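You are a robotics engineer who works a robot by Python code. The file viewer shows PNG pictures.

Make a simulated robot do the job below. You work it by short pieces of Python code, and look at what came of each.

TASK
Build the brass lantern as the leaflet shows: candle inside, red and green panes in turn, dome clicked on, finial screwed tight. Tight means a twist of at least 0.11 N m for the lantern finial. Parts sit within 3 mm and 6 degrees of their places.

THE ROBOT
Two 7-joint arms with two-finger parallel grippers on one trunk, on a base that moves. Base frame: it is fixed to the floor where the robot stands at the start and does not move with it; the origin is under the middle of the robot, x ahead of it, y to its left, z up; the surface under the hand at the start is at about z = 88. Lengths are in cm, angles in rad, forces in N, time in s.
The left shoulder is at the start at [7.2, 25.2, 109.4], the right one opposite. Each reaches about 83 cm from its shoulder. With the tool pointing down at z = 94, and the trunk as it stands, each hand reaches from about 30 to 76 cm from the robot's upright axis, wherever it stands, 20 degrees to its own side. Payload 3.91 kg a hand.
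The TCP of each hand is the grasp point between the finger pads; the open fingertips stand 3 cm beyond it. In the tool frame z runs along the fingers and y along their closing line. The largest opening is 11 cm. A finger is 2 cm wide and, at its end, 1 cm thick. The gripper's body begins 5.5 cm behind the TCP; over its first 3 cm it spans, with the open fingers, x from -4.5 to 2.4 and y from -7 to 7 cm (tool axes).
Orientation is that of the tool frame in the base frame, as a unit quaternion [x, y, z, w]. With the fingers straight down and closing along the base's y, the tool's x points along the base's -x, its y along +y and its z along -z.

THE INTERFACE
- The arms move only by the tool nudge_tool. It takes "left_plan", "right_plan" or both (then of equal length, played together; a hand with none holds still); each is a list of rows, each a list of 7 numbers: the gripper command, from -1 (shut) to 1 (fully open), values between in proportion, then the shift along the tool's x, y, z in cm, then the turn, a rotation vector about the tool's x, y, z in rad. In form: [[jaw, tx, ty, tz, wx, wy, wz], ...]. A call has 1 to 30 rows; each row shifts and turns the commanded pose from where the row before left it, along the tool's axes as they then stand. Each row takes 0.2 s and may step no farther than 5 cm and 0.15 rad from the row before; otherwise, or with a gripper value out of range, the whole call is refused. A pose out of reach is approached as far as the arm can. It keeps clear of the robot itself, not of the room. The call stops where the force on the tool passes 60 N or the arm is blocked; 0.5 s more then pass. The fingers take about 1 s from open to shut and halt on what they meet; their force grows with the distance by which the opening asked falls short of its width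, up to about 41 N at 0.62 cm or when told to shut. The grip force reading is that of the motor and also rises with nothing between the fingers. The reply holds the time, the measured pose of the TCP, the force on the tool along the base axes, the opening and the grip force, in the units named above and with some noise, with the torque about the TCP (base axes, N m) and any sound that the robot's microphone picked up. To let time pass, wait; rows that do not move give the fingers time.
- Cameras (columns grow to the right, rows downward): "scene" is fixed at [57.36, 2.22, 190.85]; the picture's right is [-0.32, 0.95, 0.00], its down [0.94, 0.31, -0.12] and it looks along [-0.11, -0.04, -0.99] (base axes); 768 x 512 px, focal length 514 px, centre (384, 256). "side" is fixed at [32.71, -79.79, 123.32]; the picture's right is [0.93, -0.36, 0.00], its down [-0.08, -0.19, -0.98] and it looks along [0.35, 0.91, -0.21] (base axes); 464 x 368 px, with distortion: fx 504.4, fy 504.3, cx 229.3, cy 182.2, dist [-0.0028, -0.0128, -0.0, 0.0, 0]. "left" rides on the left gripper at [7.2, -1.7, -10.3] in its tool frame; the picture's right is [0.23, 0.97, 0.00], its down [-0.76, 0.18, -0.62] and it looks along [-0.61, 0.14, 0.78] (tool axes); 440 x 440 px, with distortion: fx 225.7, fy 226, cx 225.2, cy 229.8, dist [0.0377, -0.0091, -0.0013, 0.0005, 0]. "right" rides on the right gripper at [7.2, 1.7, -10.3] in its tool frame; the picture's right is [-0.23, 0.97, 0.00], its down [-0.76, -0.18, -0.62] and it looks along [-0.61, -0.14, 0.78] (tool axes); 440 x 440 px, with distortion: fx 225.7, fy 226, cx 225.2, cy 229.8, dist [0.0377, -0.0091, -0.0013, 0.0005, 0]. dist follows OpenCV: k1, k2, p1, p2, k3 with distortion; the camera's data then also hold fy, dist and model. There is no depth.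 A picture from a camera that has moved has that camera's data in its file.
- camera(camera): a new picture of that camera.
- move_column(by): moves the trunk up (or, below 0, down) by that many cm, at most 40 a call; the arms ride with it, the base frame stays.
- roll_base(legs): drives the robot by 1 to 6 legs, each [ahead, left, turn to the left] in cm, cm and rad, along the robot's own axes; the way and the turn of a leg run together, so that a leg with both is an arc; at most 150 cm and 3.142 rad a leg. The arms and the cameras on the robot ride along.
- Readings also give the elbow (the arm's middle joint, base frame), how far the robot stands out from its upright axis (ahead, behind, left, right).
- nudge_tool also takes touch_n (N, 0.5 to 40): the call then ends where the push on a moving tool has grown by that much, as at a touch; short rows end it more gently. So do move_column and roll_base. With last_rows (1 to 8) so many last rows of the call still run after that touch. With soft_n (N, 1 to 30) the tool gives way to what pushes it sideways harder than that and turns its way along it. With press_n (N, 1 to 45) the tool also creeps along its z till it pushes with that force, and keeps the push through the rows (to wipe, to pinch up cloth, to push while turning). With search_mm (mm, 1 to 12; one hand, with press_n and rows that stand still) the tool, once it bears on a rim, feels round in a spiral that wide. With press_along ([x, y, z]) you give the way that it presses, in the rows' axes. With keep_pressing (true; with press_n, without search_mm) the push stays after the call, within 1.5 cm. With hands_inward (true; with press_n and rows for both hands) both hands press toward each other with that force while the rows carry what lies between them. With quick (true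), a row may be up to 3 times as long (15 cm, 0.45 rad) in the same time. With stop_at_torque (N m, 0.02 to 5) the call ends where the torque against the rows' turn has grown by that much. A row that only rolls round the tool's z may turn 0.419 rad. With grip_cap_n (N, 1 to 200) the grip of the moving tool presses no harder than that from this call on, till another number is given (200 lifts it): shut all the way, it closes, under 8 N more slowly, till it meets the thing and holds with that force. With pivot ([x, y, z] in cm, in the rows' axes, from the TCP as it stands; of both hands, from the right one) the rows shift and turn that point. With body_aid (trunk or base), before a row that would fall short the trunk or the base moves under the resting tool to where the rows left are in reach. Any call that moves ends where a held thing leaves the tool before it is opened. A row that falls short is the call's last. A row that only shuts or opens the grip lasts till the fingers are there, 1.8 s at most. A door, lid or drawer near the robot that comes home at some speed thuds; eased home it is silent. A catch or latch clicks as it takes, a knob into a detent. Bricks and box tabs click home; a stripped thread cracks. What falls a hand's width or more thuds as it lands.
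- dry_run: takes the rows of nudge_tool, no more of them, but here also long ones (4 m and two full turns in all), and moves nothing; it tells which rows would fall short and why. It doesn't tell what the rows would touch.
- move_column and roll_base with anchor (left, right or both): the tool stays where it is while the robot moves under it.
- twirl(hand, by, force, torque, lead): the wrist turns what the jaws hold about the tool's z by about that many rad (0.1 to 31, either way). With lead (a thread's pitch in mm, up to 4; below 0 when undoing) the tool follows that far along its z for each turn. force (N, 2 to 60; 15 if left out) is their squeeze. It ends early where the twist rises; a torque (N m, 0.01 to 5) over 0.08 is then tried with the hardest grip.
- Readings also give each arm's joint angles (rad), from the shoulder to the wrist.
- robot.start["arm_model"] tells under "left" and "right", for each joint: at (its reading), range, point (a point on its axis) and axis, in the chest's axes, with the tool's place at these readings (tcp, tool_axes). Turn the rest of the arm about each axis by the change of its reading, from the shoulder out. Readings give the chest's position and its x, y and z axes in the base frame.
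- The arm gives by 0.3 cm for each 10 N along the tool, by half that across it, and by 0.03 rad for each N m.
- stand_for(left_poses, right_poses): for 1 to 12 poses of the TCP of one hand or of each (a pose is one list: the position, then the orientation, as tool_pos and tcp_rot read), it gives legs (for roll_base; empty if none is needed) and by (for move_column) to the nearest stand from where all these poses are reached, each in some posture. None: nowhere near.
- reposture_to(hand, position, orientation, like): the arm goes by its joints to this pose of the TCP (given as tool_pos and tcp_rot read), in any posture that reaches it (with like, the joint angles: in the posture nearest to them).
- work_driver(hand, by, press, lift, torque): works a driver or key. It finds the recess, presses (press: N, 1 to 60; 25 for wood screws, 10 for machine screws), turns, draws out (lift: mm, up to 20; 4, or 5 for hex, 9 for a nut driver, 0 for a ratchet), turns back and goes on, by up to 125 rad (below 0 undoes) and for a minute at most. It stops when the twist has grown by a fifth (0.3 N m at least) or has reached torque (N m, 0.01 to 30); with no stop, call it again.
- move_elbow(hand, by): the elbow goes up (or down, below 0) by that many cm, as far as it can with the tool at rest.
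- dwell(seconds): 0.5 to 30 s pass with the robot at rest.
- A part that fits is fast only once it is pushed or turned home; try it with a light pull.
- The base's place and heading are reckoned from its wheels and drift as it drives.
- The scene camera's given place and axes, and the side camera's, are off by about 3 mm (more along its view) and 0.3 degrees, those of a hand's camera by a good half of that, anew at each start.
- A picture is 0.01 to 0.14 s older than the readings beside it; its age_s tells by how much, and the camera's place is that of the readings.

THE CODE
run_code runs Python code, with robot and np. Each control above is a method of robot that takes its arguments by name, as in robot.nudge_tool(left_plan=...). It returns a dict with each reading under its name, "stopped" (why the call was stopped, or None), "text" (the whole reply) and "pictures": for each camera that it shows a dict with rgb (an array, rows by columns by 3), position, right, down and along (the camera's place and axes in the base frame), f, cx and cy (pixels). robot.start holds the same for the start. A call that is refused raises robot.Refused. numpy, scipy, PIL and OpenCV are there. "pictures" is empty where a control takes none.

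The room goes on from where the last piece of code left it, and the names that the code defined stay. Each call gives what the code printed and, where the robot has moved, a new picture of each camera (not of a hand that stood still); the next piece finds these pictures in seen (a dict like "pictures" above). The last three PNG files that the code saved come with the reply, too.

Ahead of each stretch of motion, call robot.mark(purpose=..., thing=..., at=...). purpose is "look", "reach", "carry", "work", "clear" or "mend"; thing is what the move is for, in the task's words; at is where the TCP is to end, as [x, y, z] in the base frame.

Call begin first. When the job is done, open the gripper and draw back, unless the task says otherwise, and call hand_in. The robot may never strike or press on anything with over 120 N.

Request:
begin()

```text
The code runs in /workdir/runs/start0.
t: 0.0
left_tool_pos: [39.58, 17.24, 112.11]
left_tcp_rot: [-0.001, 1.0, 0.0, 0.0]
left_contact_force: [-1.3, -0.5, -0.9]
left_wrist_torque: [0.0, 0.03, 0.01]
left_opening: 11.0
left_grip_force: 0.2
left_joint angles: [2.325, 0.681, -1.127, 1.995, -1.133, 2.011, -1.686]
left_elbow: [33.66, 44.14, 116.89]
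right_tool_pos: [41.35, -12.23, 116.2]
right_tcp_rot: [0.0, 1.0, 0.0, 0.0]
right_contact_force: [-0.9, 0.6, -0.2]
right_wrist_torque: [0.03, 0.01, -0.03]
right_opening: 11.0
right_grip_force: 0.2
right_joint angles: [2.454, 0.508, -1.194, 1.787, -1.107, 2.011, -1.696]
right_elbow: [35.24, -38.89, 121.16]
trunk travel left (down, up): [-35.8, 15.6]
robot x, y, heading: [0.22, -0.0, 0.004]
stands out: [46.2, 30.4, 51.4, 46.2]
chest position: [5.41, -0.02, 110.31]
chest axes: [[0.8642, 0.0, -0.5032], [0.0, 1.0, 0.0], [0.5032, 0.0, 0.8642]]
at 0 s; pictures: scene, right, left, side
```

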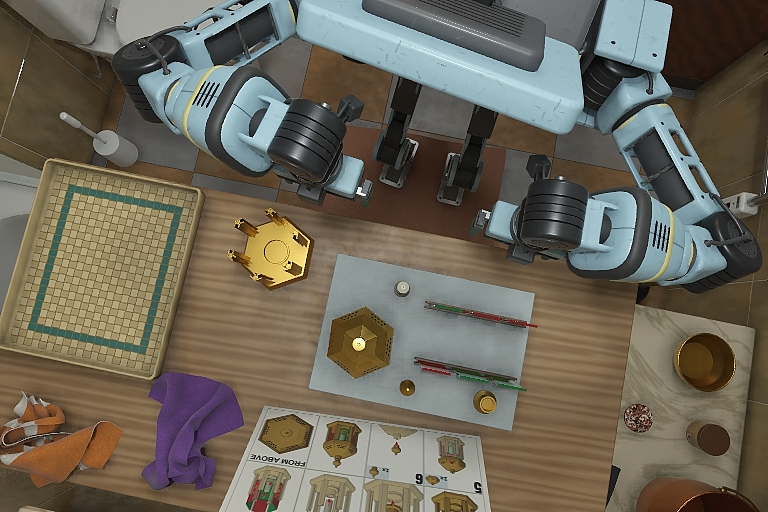

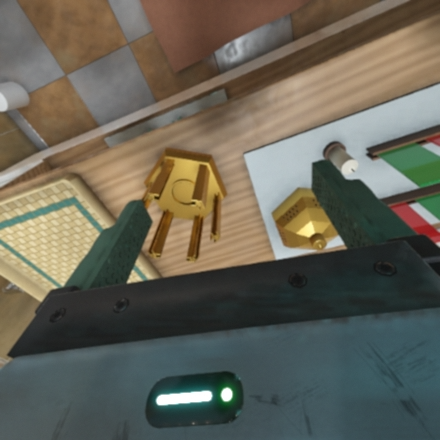

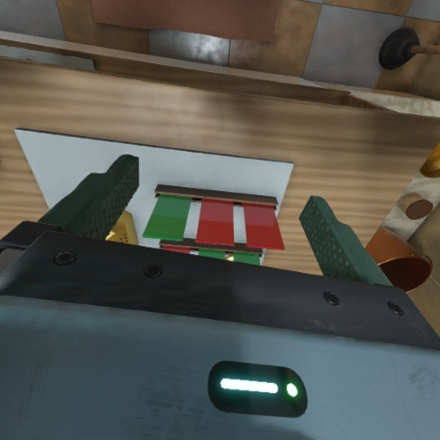

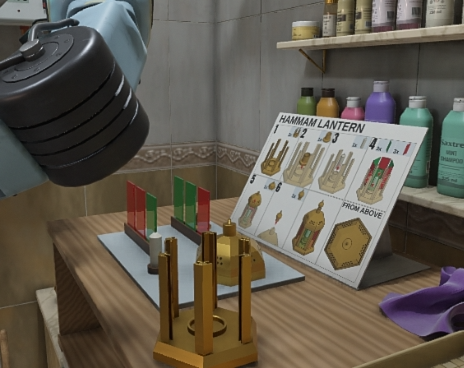

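```python
from PIL import Image
import cv2
P=robot.start['pictures']
print(robot.start.keys())
for k,v in P.items(): print(k,{a:b for a,b in v.items() if a!='rgb'})
def crop(p,box,s,name,rot=0):
    a=p['rgb'] if isinstance(p,dict) else p
    im=Image.fromarray(np.clip(a,0,255).astype(np.uint8)).crop(box)
    im=im.resize((int(im.width*s),int(im.height*s)),Image.LANCZOS)
    if rot: im=im.rotate(rot,expand=True)
    im.save(name)
def avg(cam,n=8):
    ps=[robot.camera(camera=cam)['pictures'][cam] for i in range(n)]
    p=dict(ps[-1]); p['rgb']=np.mean([q['rgb'].astype(float) for q in ps],0)
    return p
S0=avg('scene'); D0=avg('side')
crop(D0,(230,105,440,295),5,'a.png')
crop(S0,(210,395,500,512),4,'b.png',180)
crop(S0,(215,190,555,440),4,'c.png')
print(robot.start['arm_model'])
```

```text
dict_keys(['stopped', 'text', 't', 'left_tool_pos', 'left_tcp_rot', 'left_contact_force', 'left_wrist_torque', 'left_opening', 'left_grip_force', 'left_joint angles', 'left_elbow', 'right_tool_pos', 'right_tcp_rot', 'right_contact_force', 'right_wrist_torque', 'right_opening', 'right_grip_force', 'right_joint angles', 'right_elbow', 'trunk travel left (down, up)', 'robot x, y, heading', 'stands out', 'chest position', 'chest axes', 'pictures', 'arm_model'])
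scene {'position': array([ 57.36,   2.22, 190.85]), 'right': array([-0.3169,  0.9485,  0.    ]), 'down': array([ 0.9419,  0.3146, -0.1177]), 'along': array([-0.1116, -0.0373, -0.993 ]), 'f': 514.4, 'cx': 384.0, 'cy': 256.0, 'age_s': 0.025}
right {'position': array([ 34.09, -10.55, 126.6 ]), 'right': array([ 0.2265,  0.974 , -0.001 ]), 'down': array([ 0.7617, -0.1765,  0.6234]), 'along': array([ 0.6071, -0.1419, -0.7819]), 'f': 225.7, 'cx': 225.2, 'cy': 229.8, 'fy': 226.0, 'dist': array([ 0.0377, -0.0091, -0.0013,  0.0005,  0.    ]), 'model': 'radial', 'age_s': 0.037}
left {'position': array([ 32.38,  15.49, 122.32]), 'right': array([-0.2307,  0.973 , -0.0019]), 'down': array([0.7602, 0.1815, 0.6238]), 'along': array([ 0.6074,  0.1425, -0.7816]), 'f': 225.7, 'cx': 225.2, 'cy': 229.8, 'fy': 226.0, 'dist': array([ 0.0377, -0.0091, -0.0013,  0.0005,  0.    ]), 'model': 'radial', 'age_s': 0.021}
side {'position': array([ 32.71, -79.79, 123.32]), 'right': array([ 0.9318, -0.363 ,  0.    ]), 'down': array([-0.0759, -0.1947, -0.9779]), 'along': array([ 0.355 ,  0.9112, -0.209 ]), 'f': 504.4, 'cx': 229.3, 'cy': 182.2, 'fy': 504.3, 'dist': array([-0.0028, -0.0128, -0.    ,  0.    ,  0.    ]), 'model': 'radial', 'age_s': 0.02}
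{'left': {'at': [2.32478, 0.6805, -1.12678, 1.99421, -1.13237, 2.00992, -1.68564], 'range': [[-1.15192, 2.96706], [-0.40143, 2.56563], [-2.56563, 2.56563], [0.03491, 2.51327], [-2.86234, 2.86234], [-2.00713, 2.00713], [-3.00197, 3.00197]], 'point': [[2.0, 18.2, 0.0], [2.0, 25.2, 0.0], [7.66, 31.48, 5.31], [21.22, 44.03, 19.81], [21.7, 36.06, 26.28], [19.13, 17.29, 35.08], [21.89, 17.28, 30.33]], 'axis': [[0.0, -1.0, 0.0], [-0.6846, 0.0, 0.7289], [-0.5666, -0.6292, -0.5321], [0.8152, -0.3339, -0.4732], [0.1233, 0.8984, -0.4215], [0.8584, 0.1165, 0.4995], [-0.5031, 0.0013, 0.8642]], 'slides': [False, False, False, False, False, False, False], 'tcp': [28.68, 17.27, 18.66], 'tool_axes': [[-0.8642, -0.002, -0.5031], [-0.0011, 1.0, -0.0021], [0.5031, -0.0013, -0.8642]]}, 'right': {'at': [2.45376, 0.50876, -1.19398, 1.78792, -1.10706, 2.00992, -1.69629], 'range': [[-1.15192, 2.96706], [-0.40143, 2.56563], [-2.56563, 2.56563], [0.03491, 2.51327], [-2.86234, 2.86234], [-2.00713, 2.00713], [-3.00197, 3.00197]], 'point': [[2.0, -18.2, 0.0], [2.0, -25.2, 0.0], [7.54, -30.06, 6.74], [20.46, -38.97, 24.21], [20.94, -31.05, 30.73], [18.51, -12.29, 39.6], [21.29, -12.29, 34.85]], 'axis': [[0.0, -1.0, 0.0], [0.7726, 0.0, -0.6348], [0.5544, -0.4871, 0.6748], [-0.8322, -0.3214, 0.4518], [-0.1163, 0.8979, 0.4245], [-0.8571, 0.1253, -0.4997], [0.5037, 0.0002, -0.8639]], 'slides': [False, False, False, False, False, False, False], 'tcp': [28.09, -12.29, 23.19], 'tool_axes': [[-0.8639, 0.0001, -0.5037], [0.0, 1.0, 0.0002], [0.5037, 0.0002, -0.8639]]}}
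at 0 s; pictures: a.png, b.png, c.png
```

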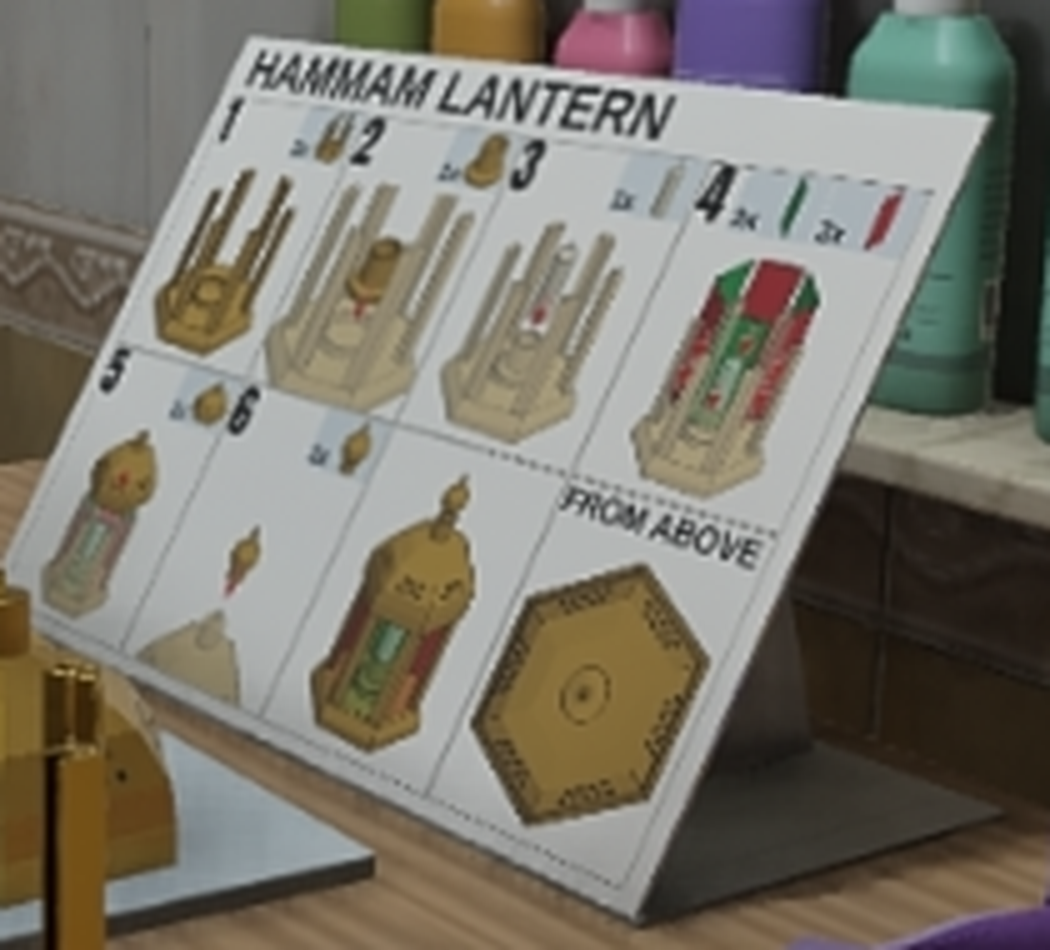

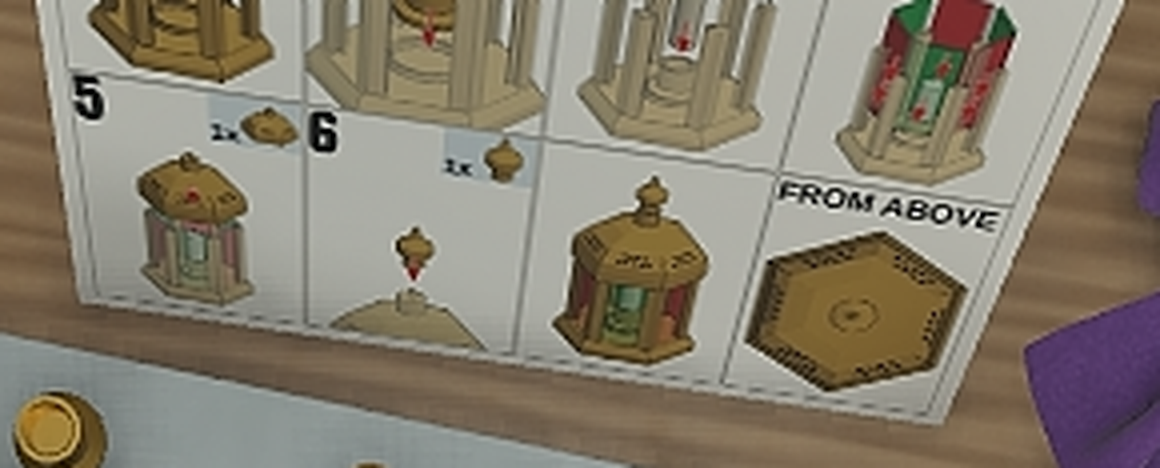

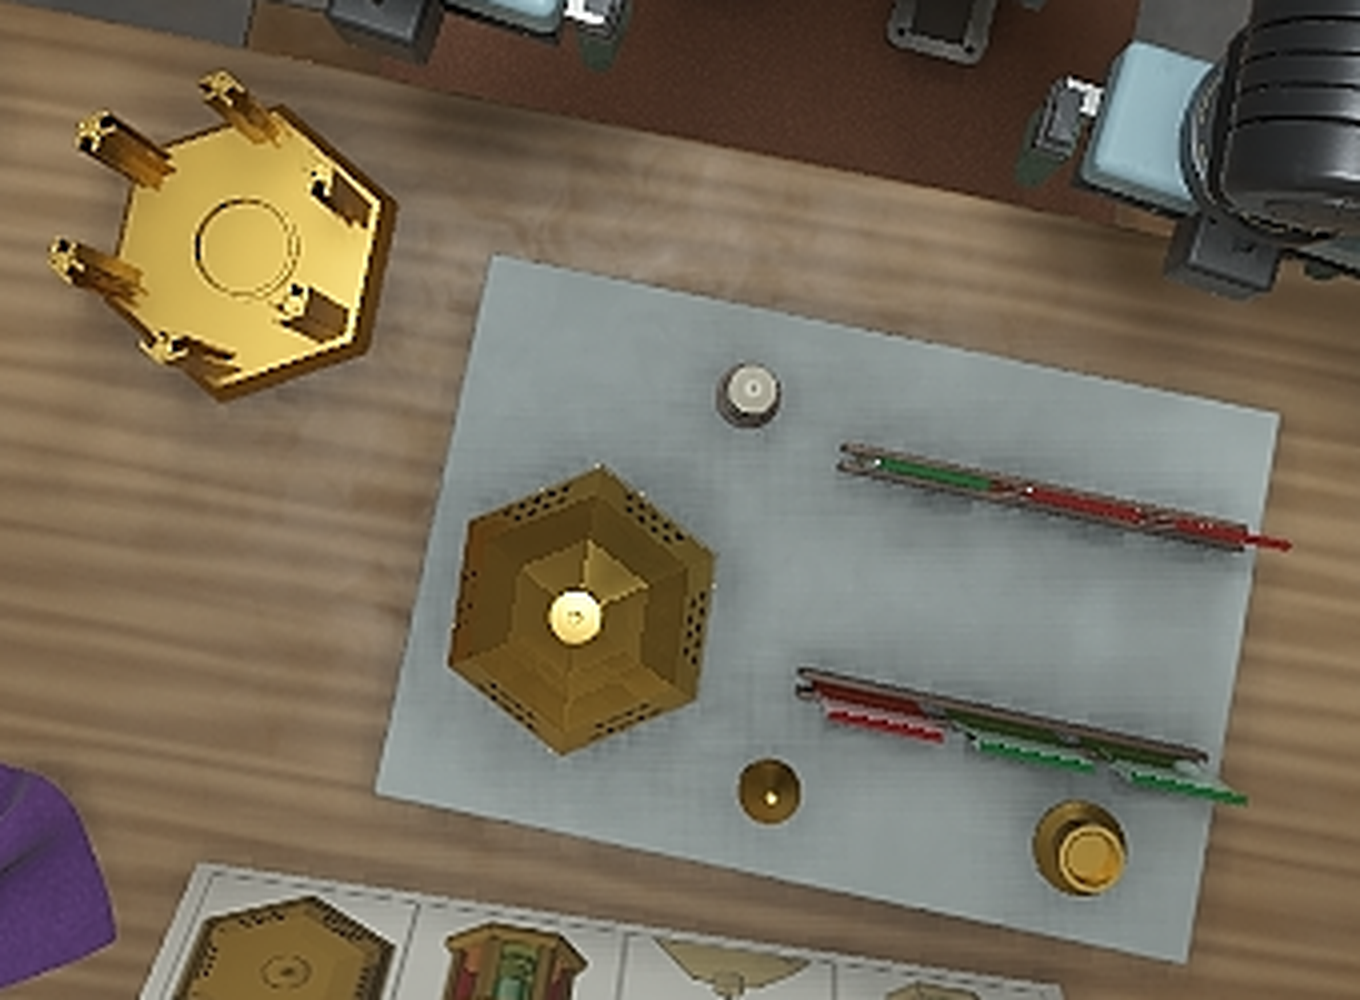

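```python
R0=avg('right'); L0=avg('left')
crop(D0,(95,160,315,368),6,'a.png')
crop(R0,(130,120,440,280),4.5,'b.png')
crop(L0,(100,160,320,280),6,'c.png')
```

```text
at 0 s; pictures: a.png, b.png, c.png
```

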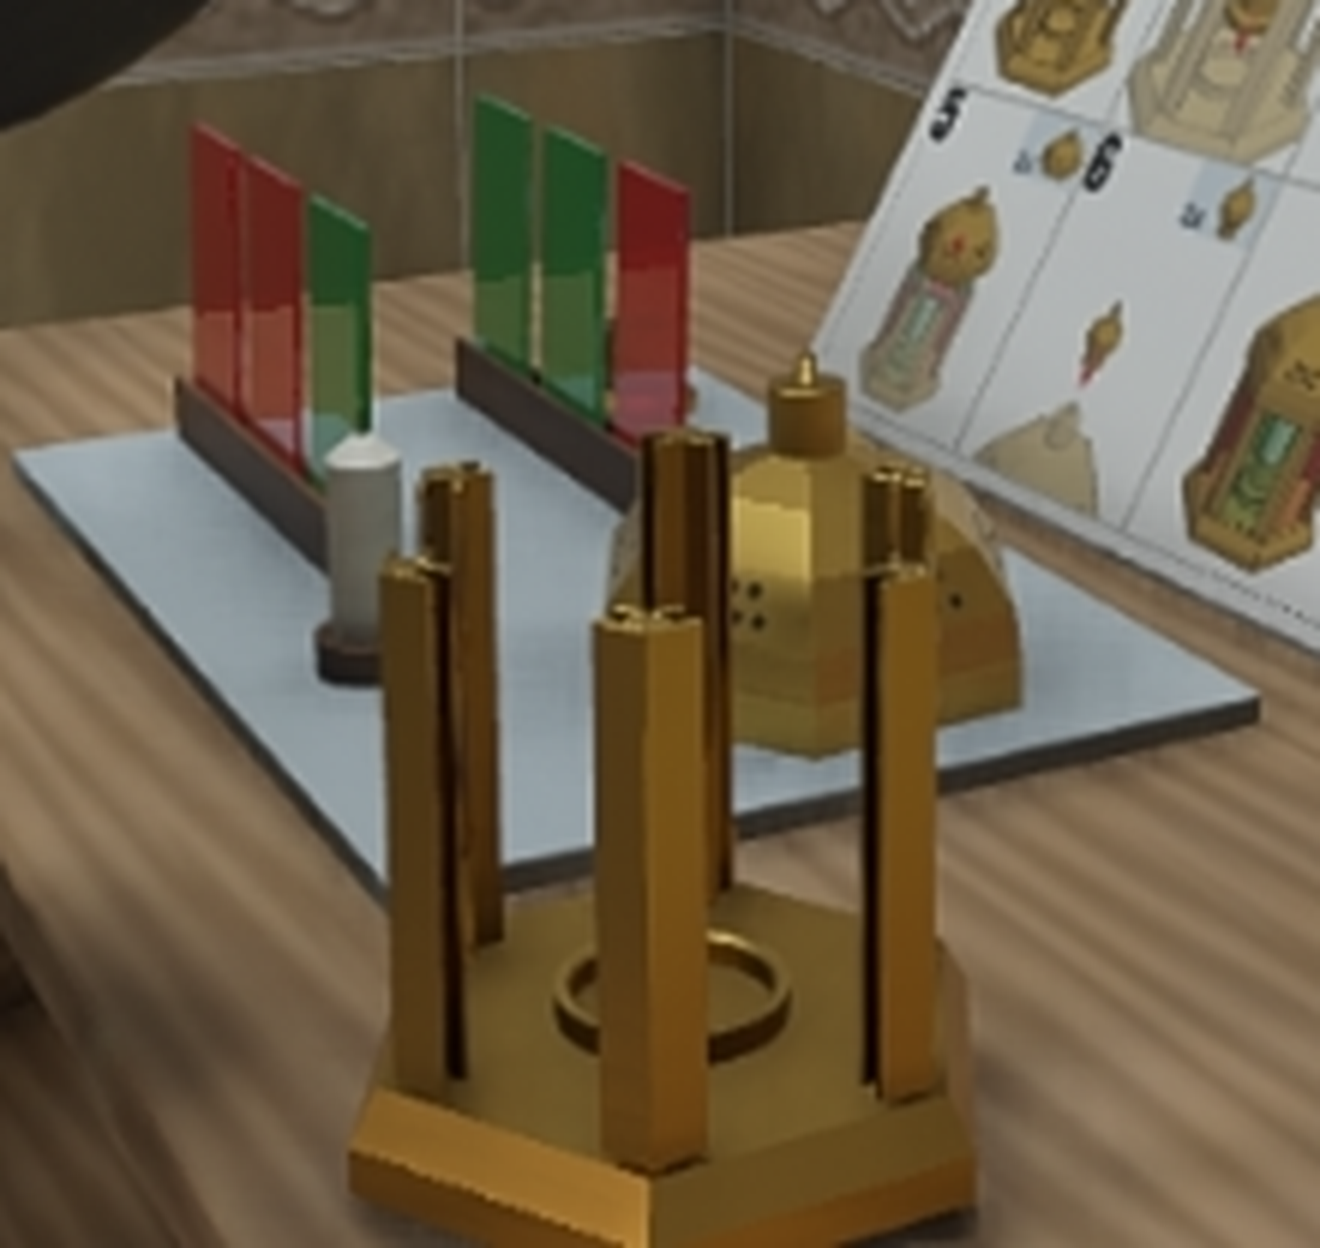

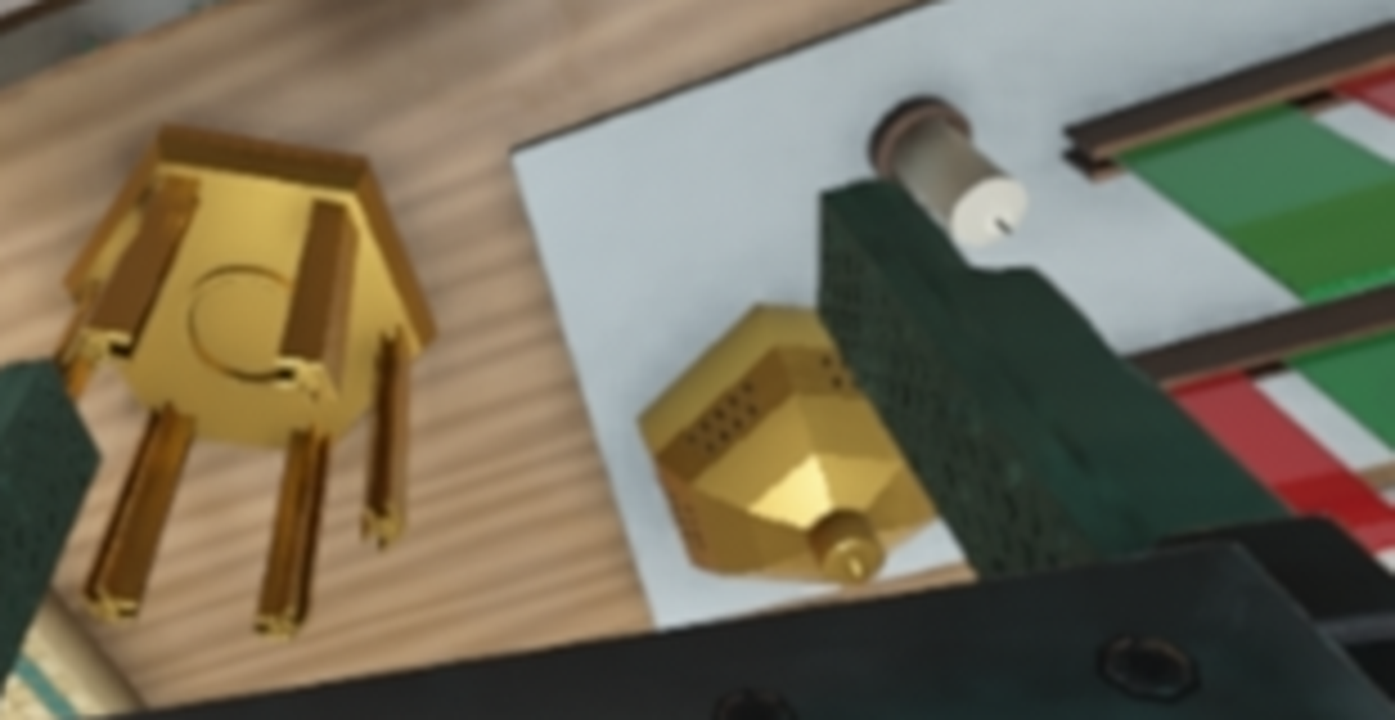

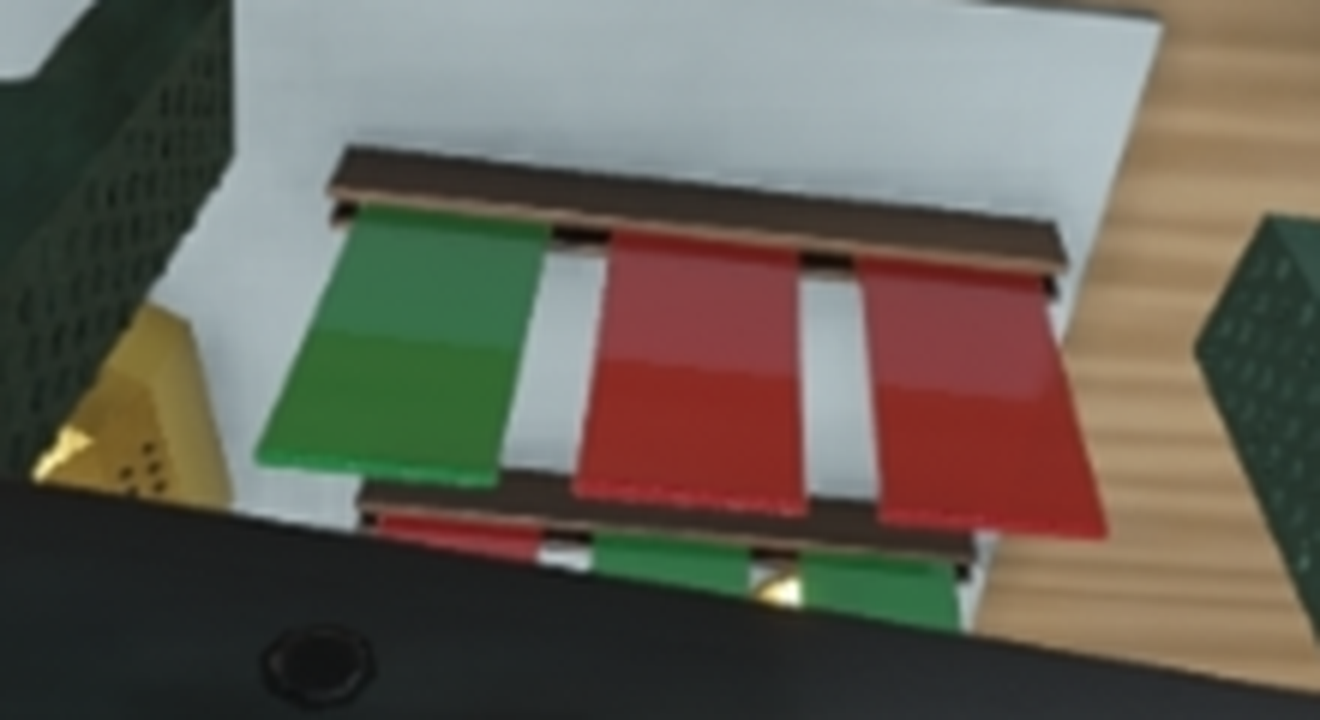

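```python
from scipy.spatial.transform import Rotation as Rot
from scipy.optimize import least_squares
from PIL import ImageDraw
def camR(p):
    M=np.array([p['right'],p['down'],p['along']]); u,s,vt=np.linalg.svd(M); return u@vt
def Kd(p): return np.array([[p['f'],0,p['cx']],[0,p.get('fy',p['f']),p['cy']],[0,0,1.]]), np.array(p.get('dist',np.zeros(5)),float)
def proj(p,X):
    X=np.atleast_2d(np.array(X,float)); c=(X-p['position'])@camR(p).T
    K,d=Kd(p); x=c[:,0]/c[:,2]; y=c[:,1]/c[:,2]; r=x*x+y*y
    k=1+d[0]*r+d[1]*r*r+d[4]*r**3
    xd=x*k+2*d[2]*x*y+d[3]*(r+2*x*x); yd=y*k+d[2]*(r+2*y*y)+2*d[3]*x*y
    return np.c_[K[0,0]*xd+K[0,2],K[1,1]*yd+K[1,2]]
def ray(p,uv):
    K,d=Kd(p); n=cv2.undistortPointsIter(np.array([[uv]],float),K,d,None,None,(3,50,1e-9))[0,0] if hasattr(cv2,'undistortPointsIter') else cv2.undistortPoints(np.array([[uv]],float),K,d)[0,0]
    v=camR(p).T@np.r_[n,1]; return v/np.linalg.norm(v)
def onz(p,uv,z):
    v=ray(p,uv); return p['position']+v*(z-p['position'][2])/v[2]
def tri(*obs):
    A=np.zeros((3,3));b=np.zeros(3)
    for p,uv in obs:
        v=ray(p,uv);M=np.eye(3)-np.outer(v,v);A+=M;b+=M@p['position']
    X=np.linalg.solve(A,b)
    return X.round(2),[ (proj(p,X)[0]-uv).round(1) for p,uv in obs]
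def zoom(p,box,s,name=None,pts=None,lines=None,grid=10,gain=1.0,gamma=1.0):
    a=np.clip(255*(np.clip(p['rgb']*gain,0,255)/255.)**gamma,0,255).astype(np.uint8)
    im=Image.fromarray(a).crop(box); im=im.resize((int(im.width*s),int(im.height*s)),Image.BICUBIC)
    d=ImageDraw.Draw(im)
    if grid:
        for x in range(-(-box[0]//grid)*grid,box[2],grid):
            d.line([((x-box[0])*s,0),((x-box[0])*s,8)],fill='cyan'); d.text(((x-box[0])*s+2,8),str(x),fill='cyan')
        for y in range(-(-box[1]//grid)*grid,box[3],grid):
            d.line([(0,(y-box[1])*s),(8,(y-box[1])*s)],fill='cyan'); d.text((10,(y-box[1])*s-4),str(y),fill='cyan')
    f=lambda X:[tuple(q) for q in (proj(p,X)-box[:2])*s]
    if pts is not None:
        for x,y in f(pts): d.line([(x-4,y),(x+4,y)],fill='magenta'); d.line([(x,y-4),(x,y+4)],fill='magenta')
    if lines is not None:
        for L in lines: d.line(f(L),fill=(0,255,255),width=1)
    if name: im.save(name)
    return im
def hcat(ims,name):
    W=sum(i.width for i in ims);H=max(i.height for i in ims);o=Image.new('RGB',(W,H));x=0
    for i in ims:o.paste(i,(x,0));x+=i.width
    o.save(name)
np.set_printoptions(precision=3,suppress=True,linewidth=150)
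zoom(S0,(220,200,320,300),12,'a.png')
zoom(R0,(135,140,245,270),10,'b.png')
zoom(D0,(145,220,265,368),9,'c.png')
```

```text
at 0 s; pictures: a.png, b.png, c.png
```

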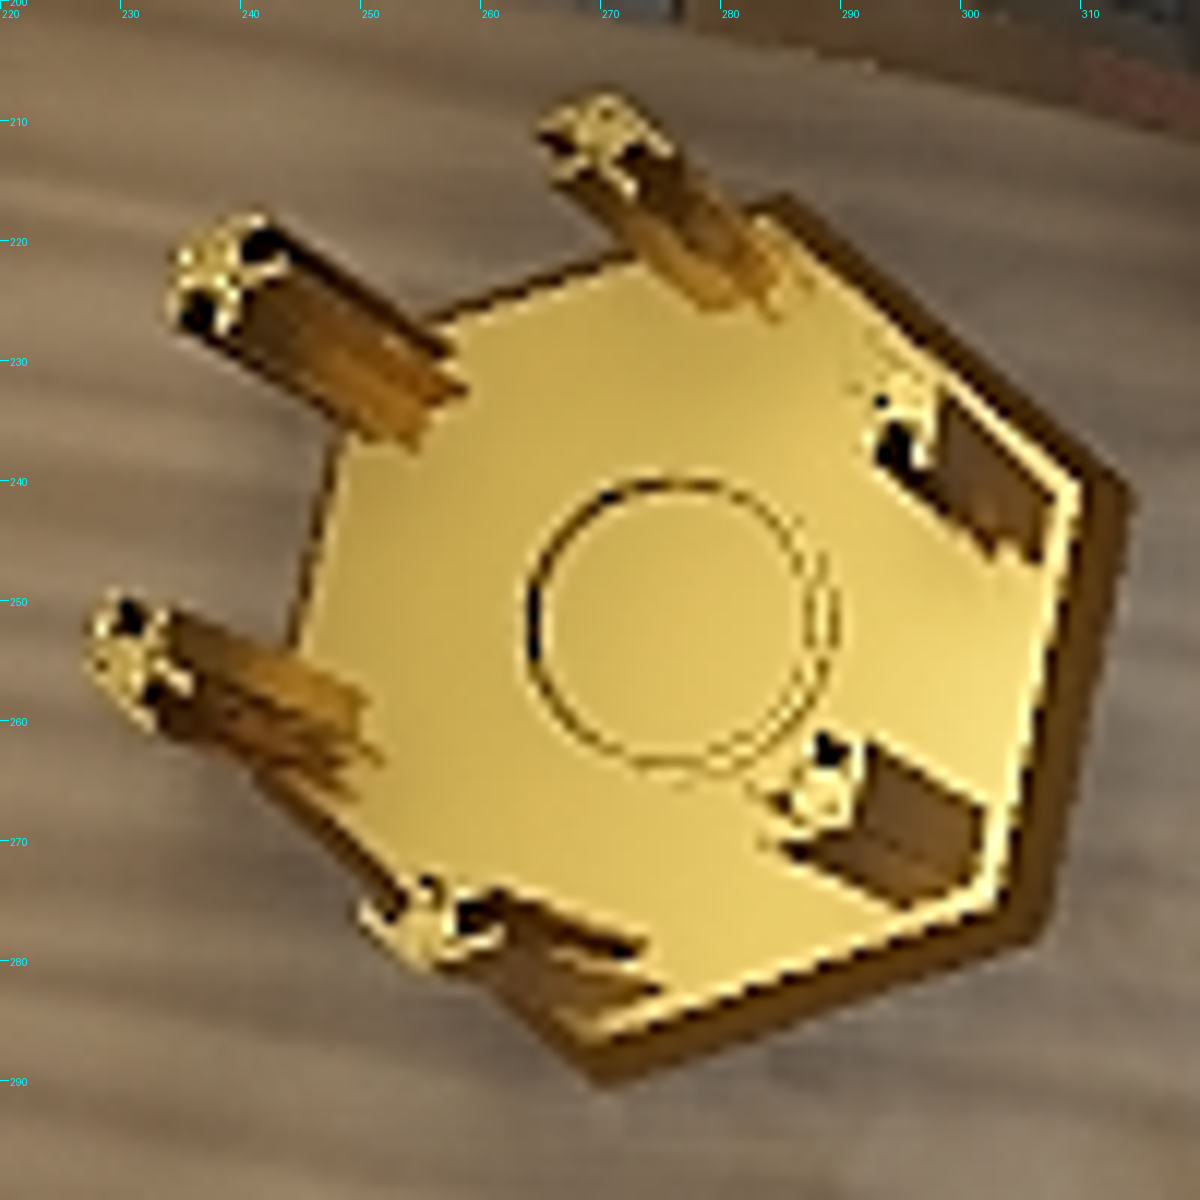

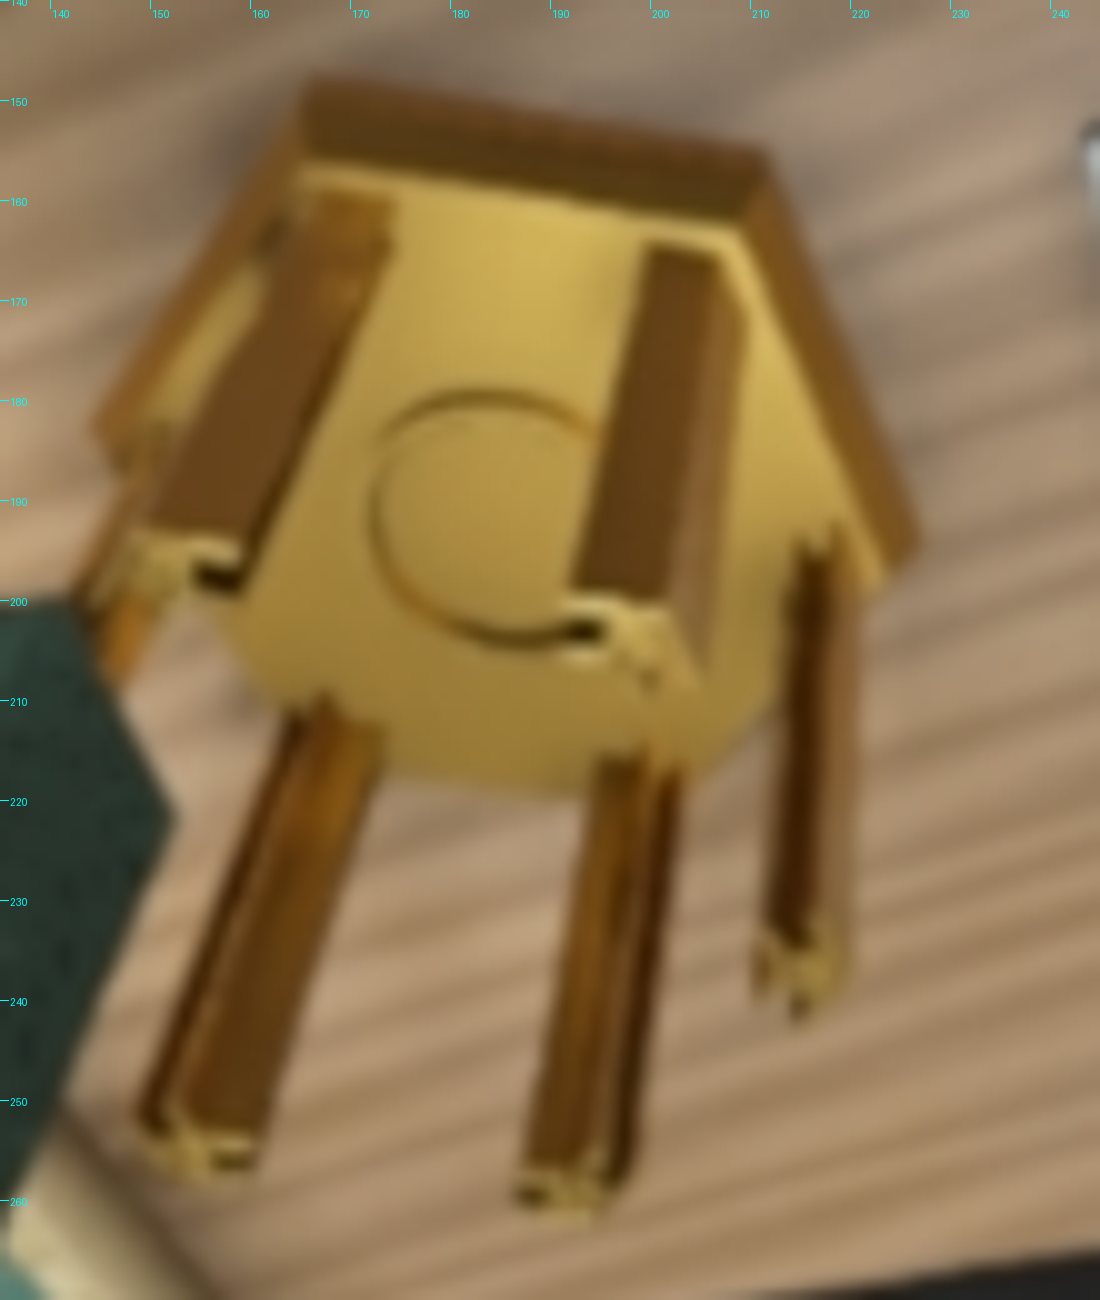

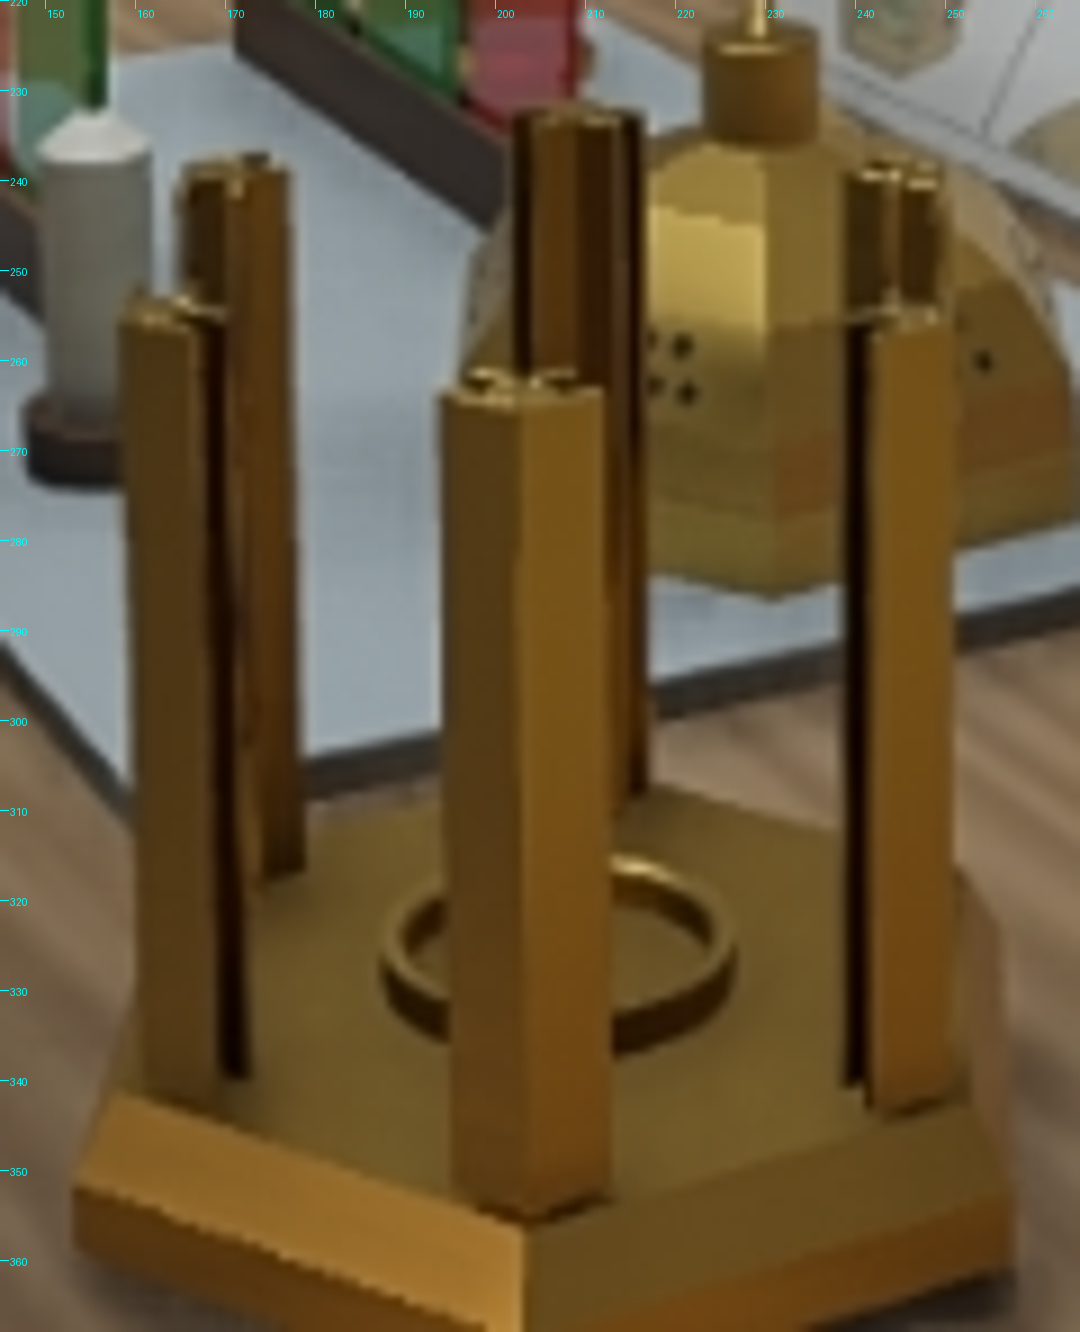

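```python
zoom(S0,(385,270,545,340),9,'a.png')
zoom(S0,(385,345,545,435),9,'b.png')
zoom(S0,(300,295,410,395),11,'c.png')
print(tri((S0,(338.25,253.75)),(R0,(243.8,154.4)),(L0,(14,129))))
print(tri((S0,(535,293.25)),(D0,(97.2,235.5)),(L0,(293.7,163.7))))
print(tri((S0,(309,388)),(D0,(304.8,276.2))))
print('ring',tri((S0,(276.2,252.2)),(D0,(207,324.5)),(R0,(185,192.5))))
print('stud',tri((S0,(358.8,344.3)),(D0,(229.3,218.5)),(R0,(320,247))))
print('candle',tri((S0,(403.3,287)),(D0,(155.5,233)),(R0,(351.5,169))))
```

```text
(array([ 48.23, -10.63,  88.79]), [array([-0.7, -0.9]), array([ 0.2, -0.8]), array([1.6, 2. ])])
(array([43.66, 28.96, 88.82]), [array([-1. ,  0.7]), array([-1.9,  0.4]), array([0.2, 1.7])])
(array([75.04, -7.29, 88.75]), [array([-0.4,  0.4]), array([-0.6,  0.1])])
ring (array([ 52.03, -21.91,  91.05]), [array([-0.6, -0.7]), array([-0.6,  0.7]), array([1.1, 0.8])])
stud (array([63.38, -0.7 , 98.51]), [array([-1.2, -0.1]), array([-0.8,  1.1]), array([1.6, 0.9])])
candle (array([51.19,  3.76, 96.11]), [array([-0.7,  0.6]), array([-1. ,  0.2]), array([0.6, 0.1])])
at 0 s; pictures: a.png, b.png, c.png
```

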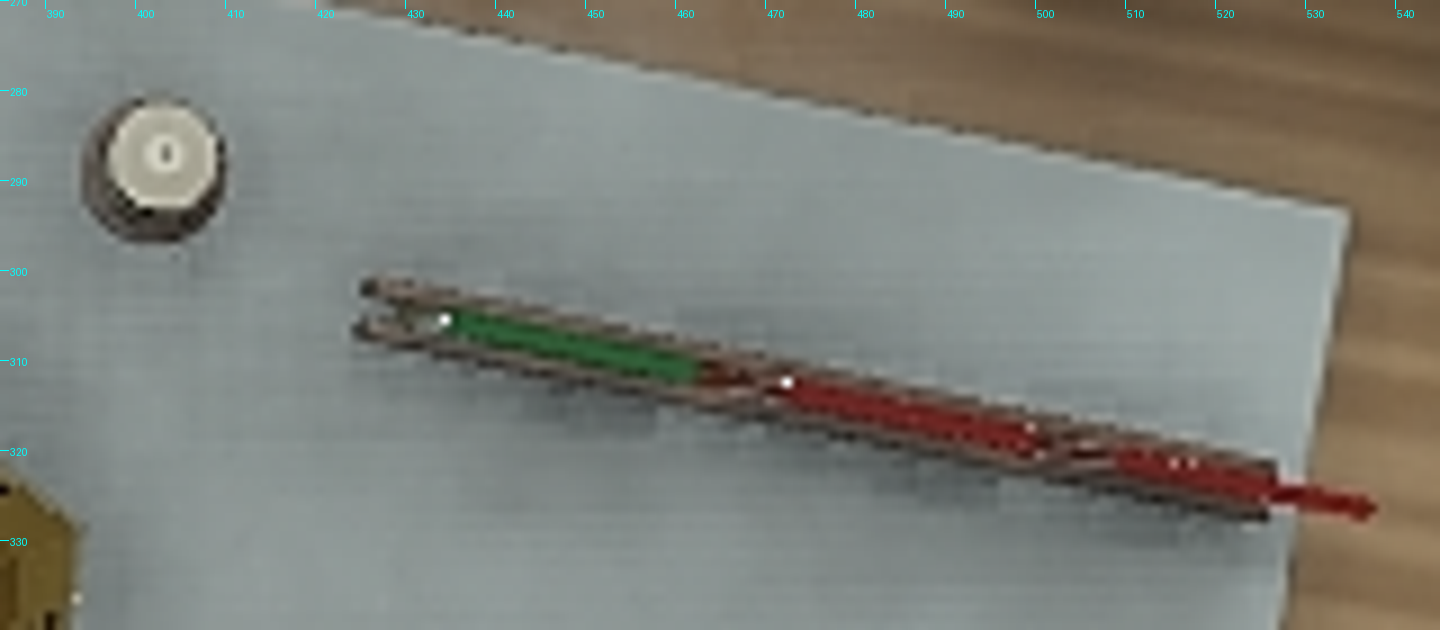

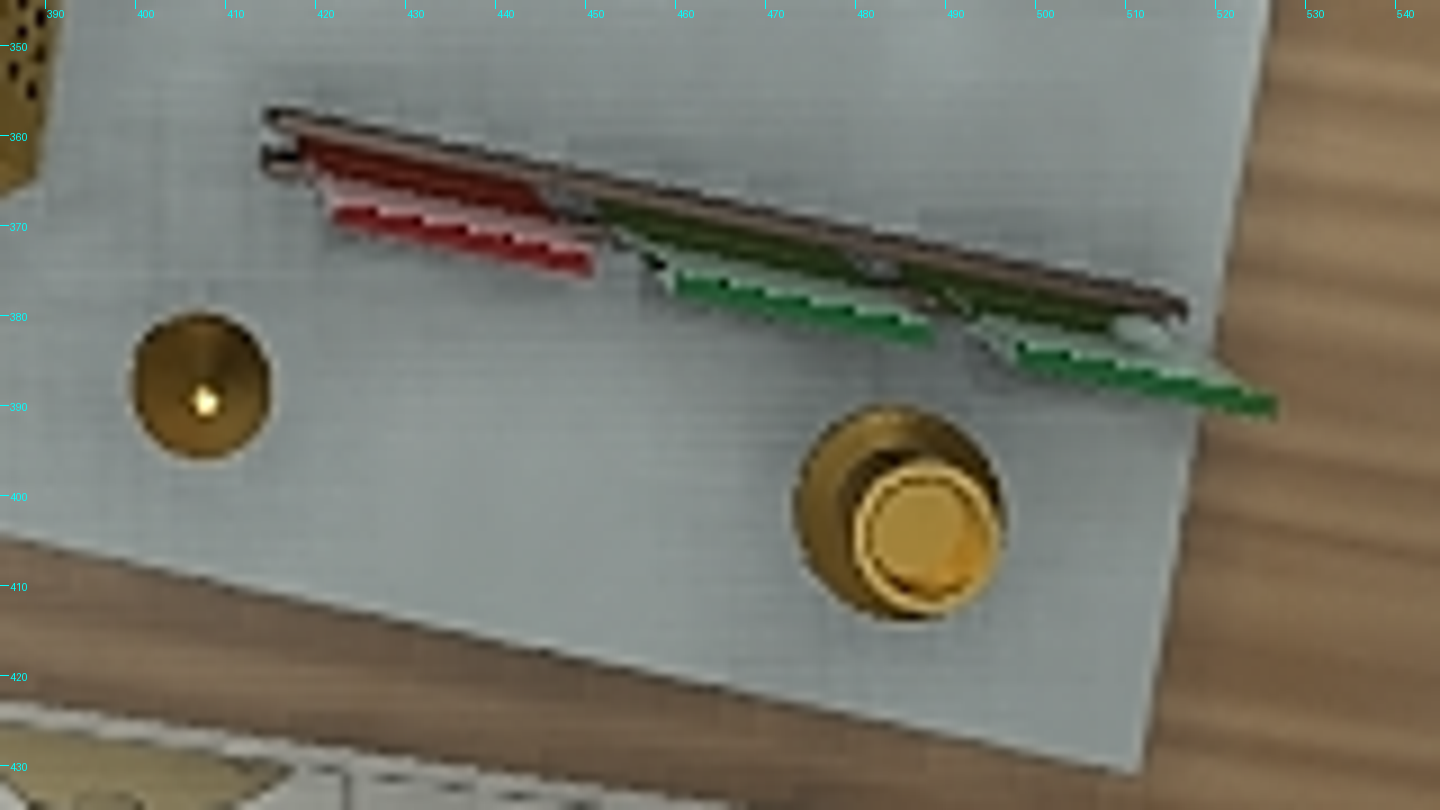

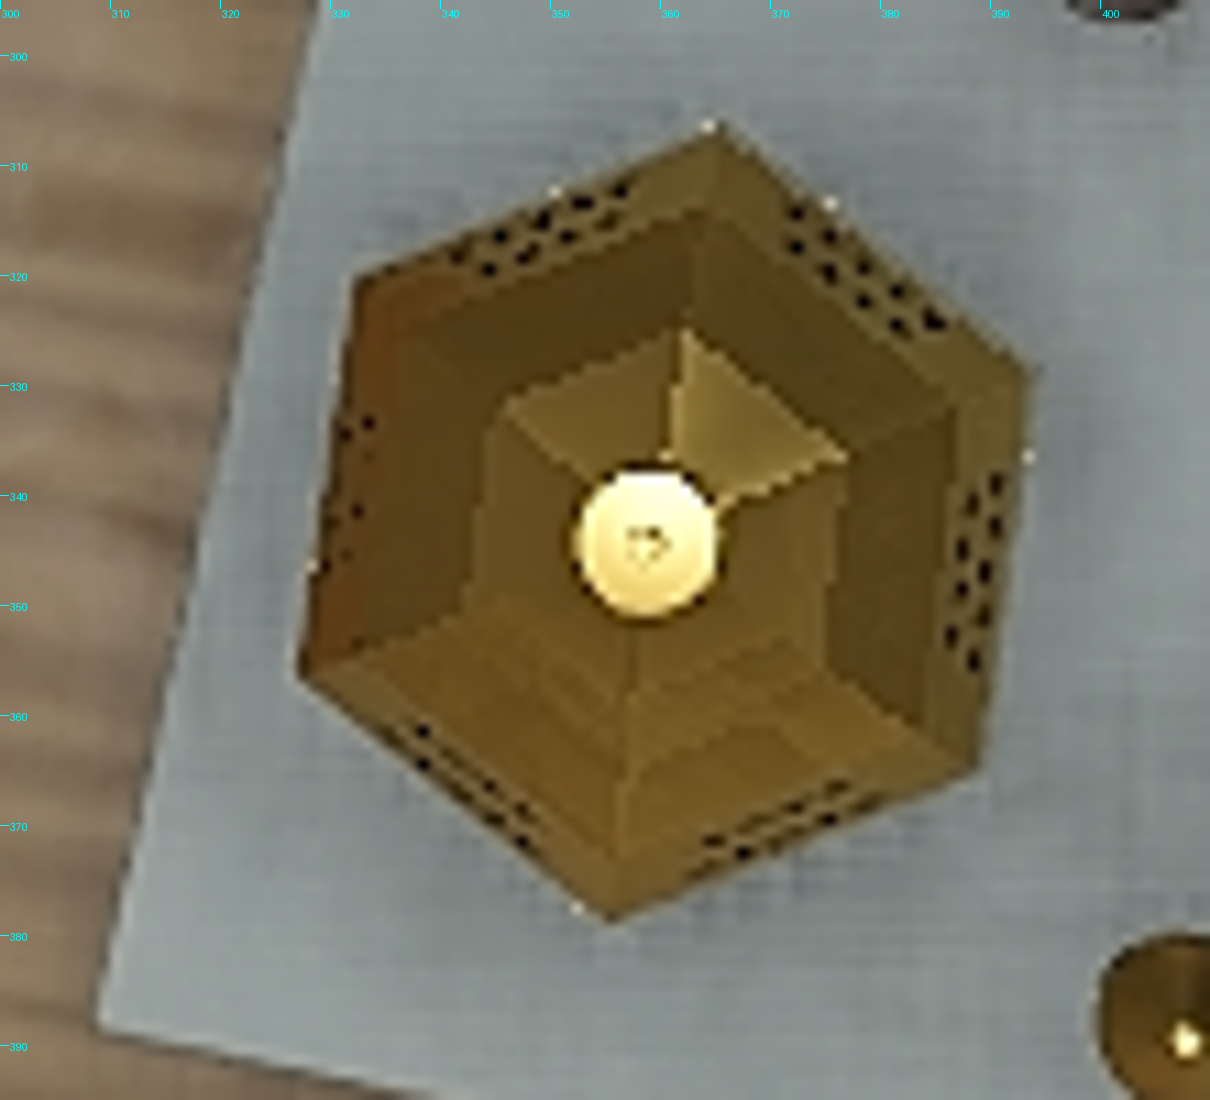

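```python
zoom(D0,(90,165,240,280),9,'a.png',gamma=0.8)
zoom(L0,(130,155,305,270),8,'b.png',gamma=0.8)
hcat([zoom(R0,(235,130,385,260),7,gamma=0.8),zoom(L0,(0,115,40,155),8)],'c.png')
```

```text
at 0 s; pictures: a.png, b.png, c.png
```

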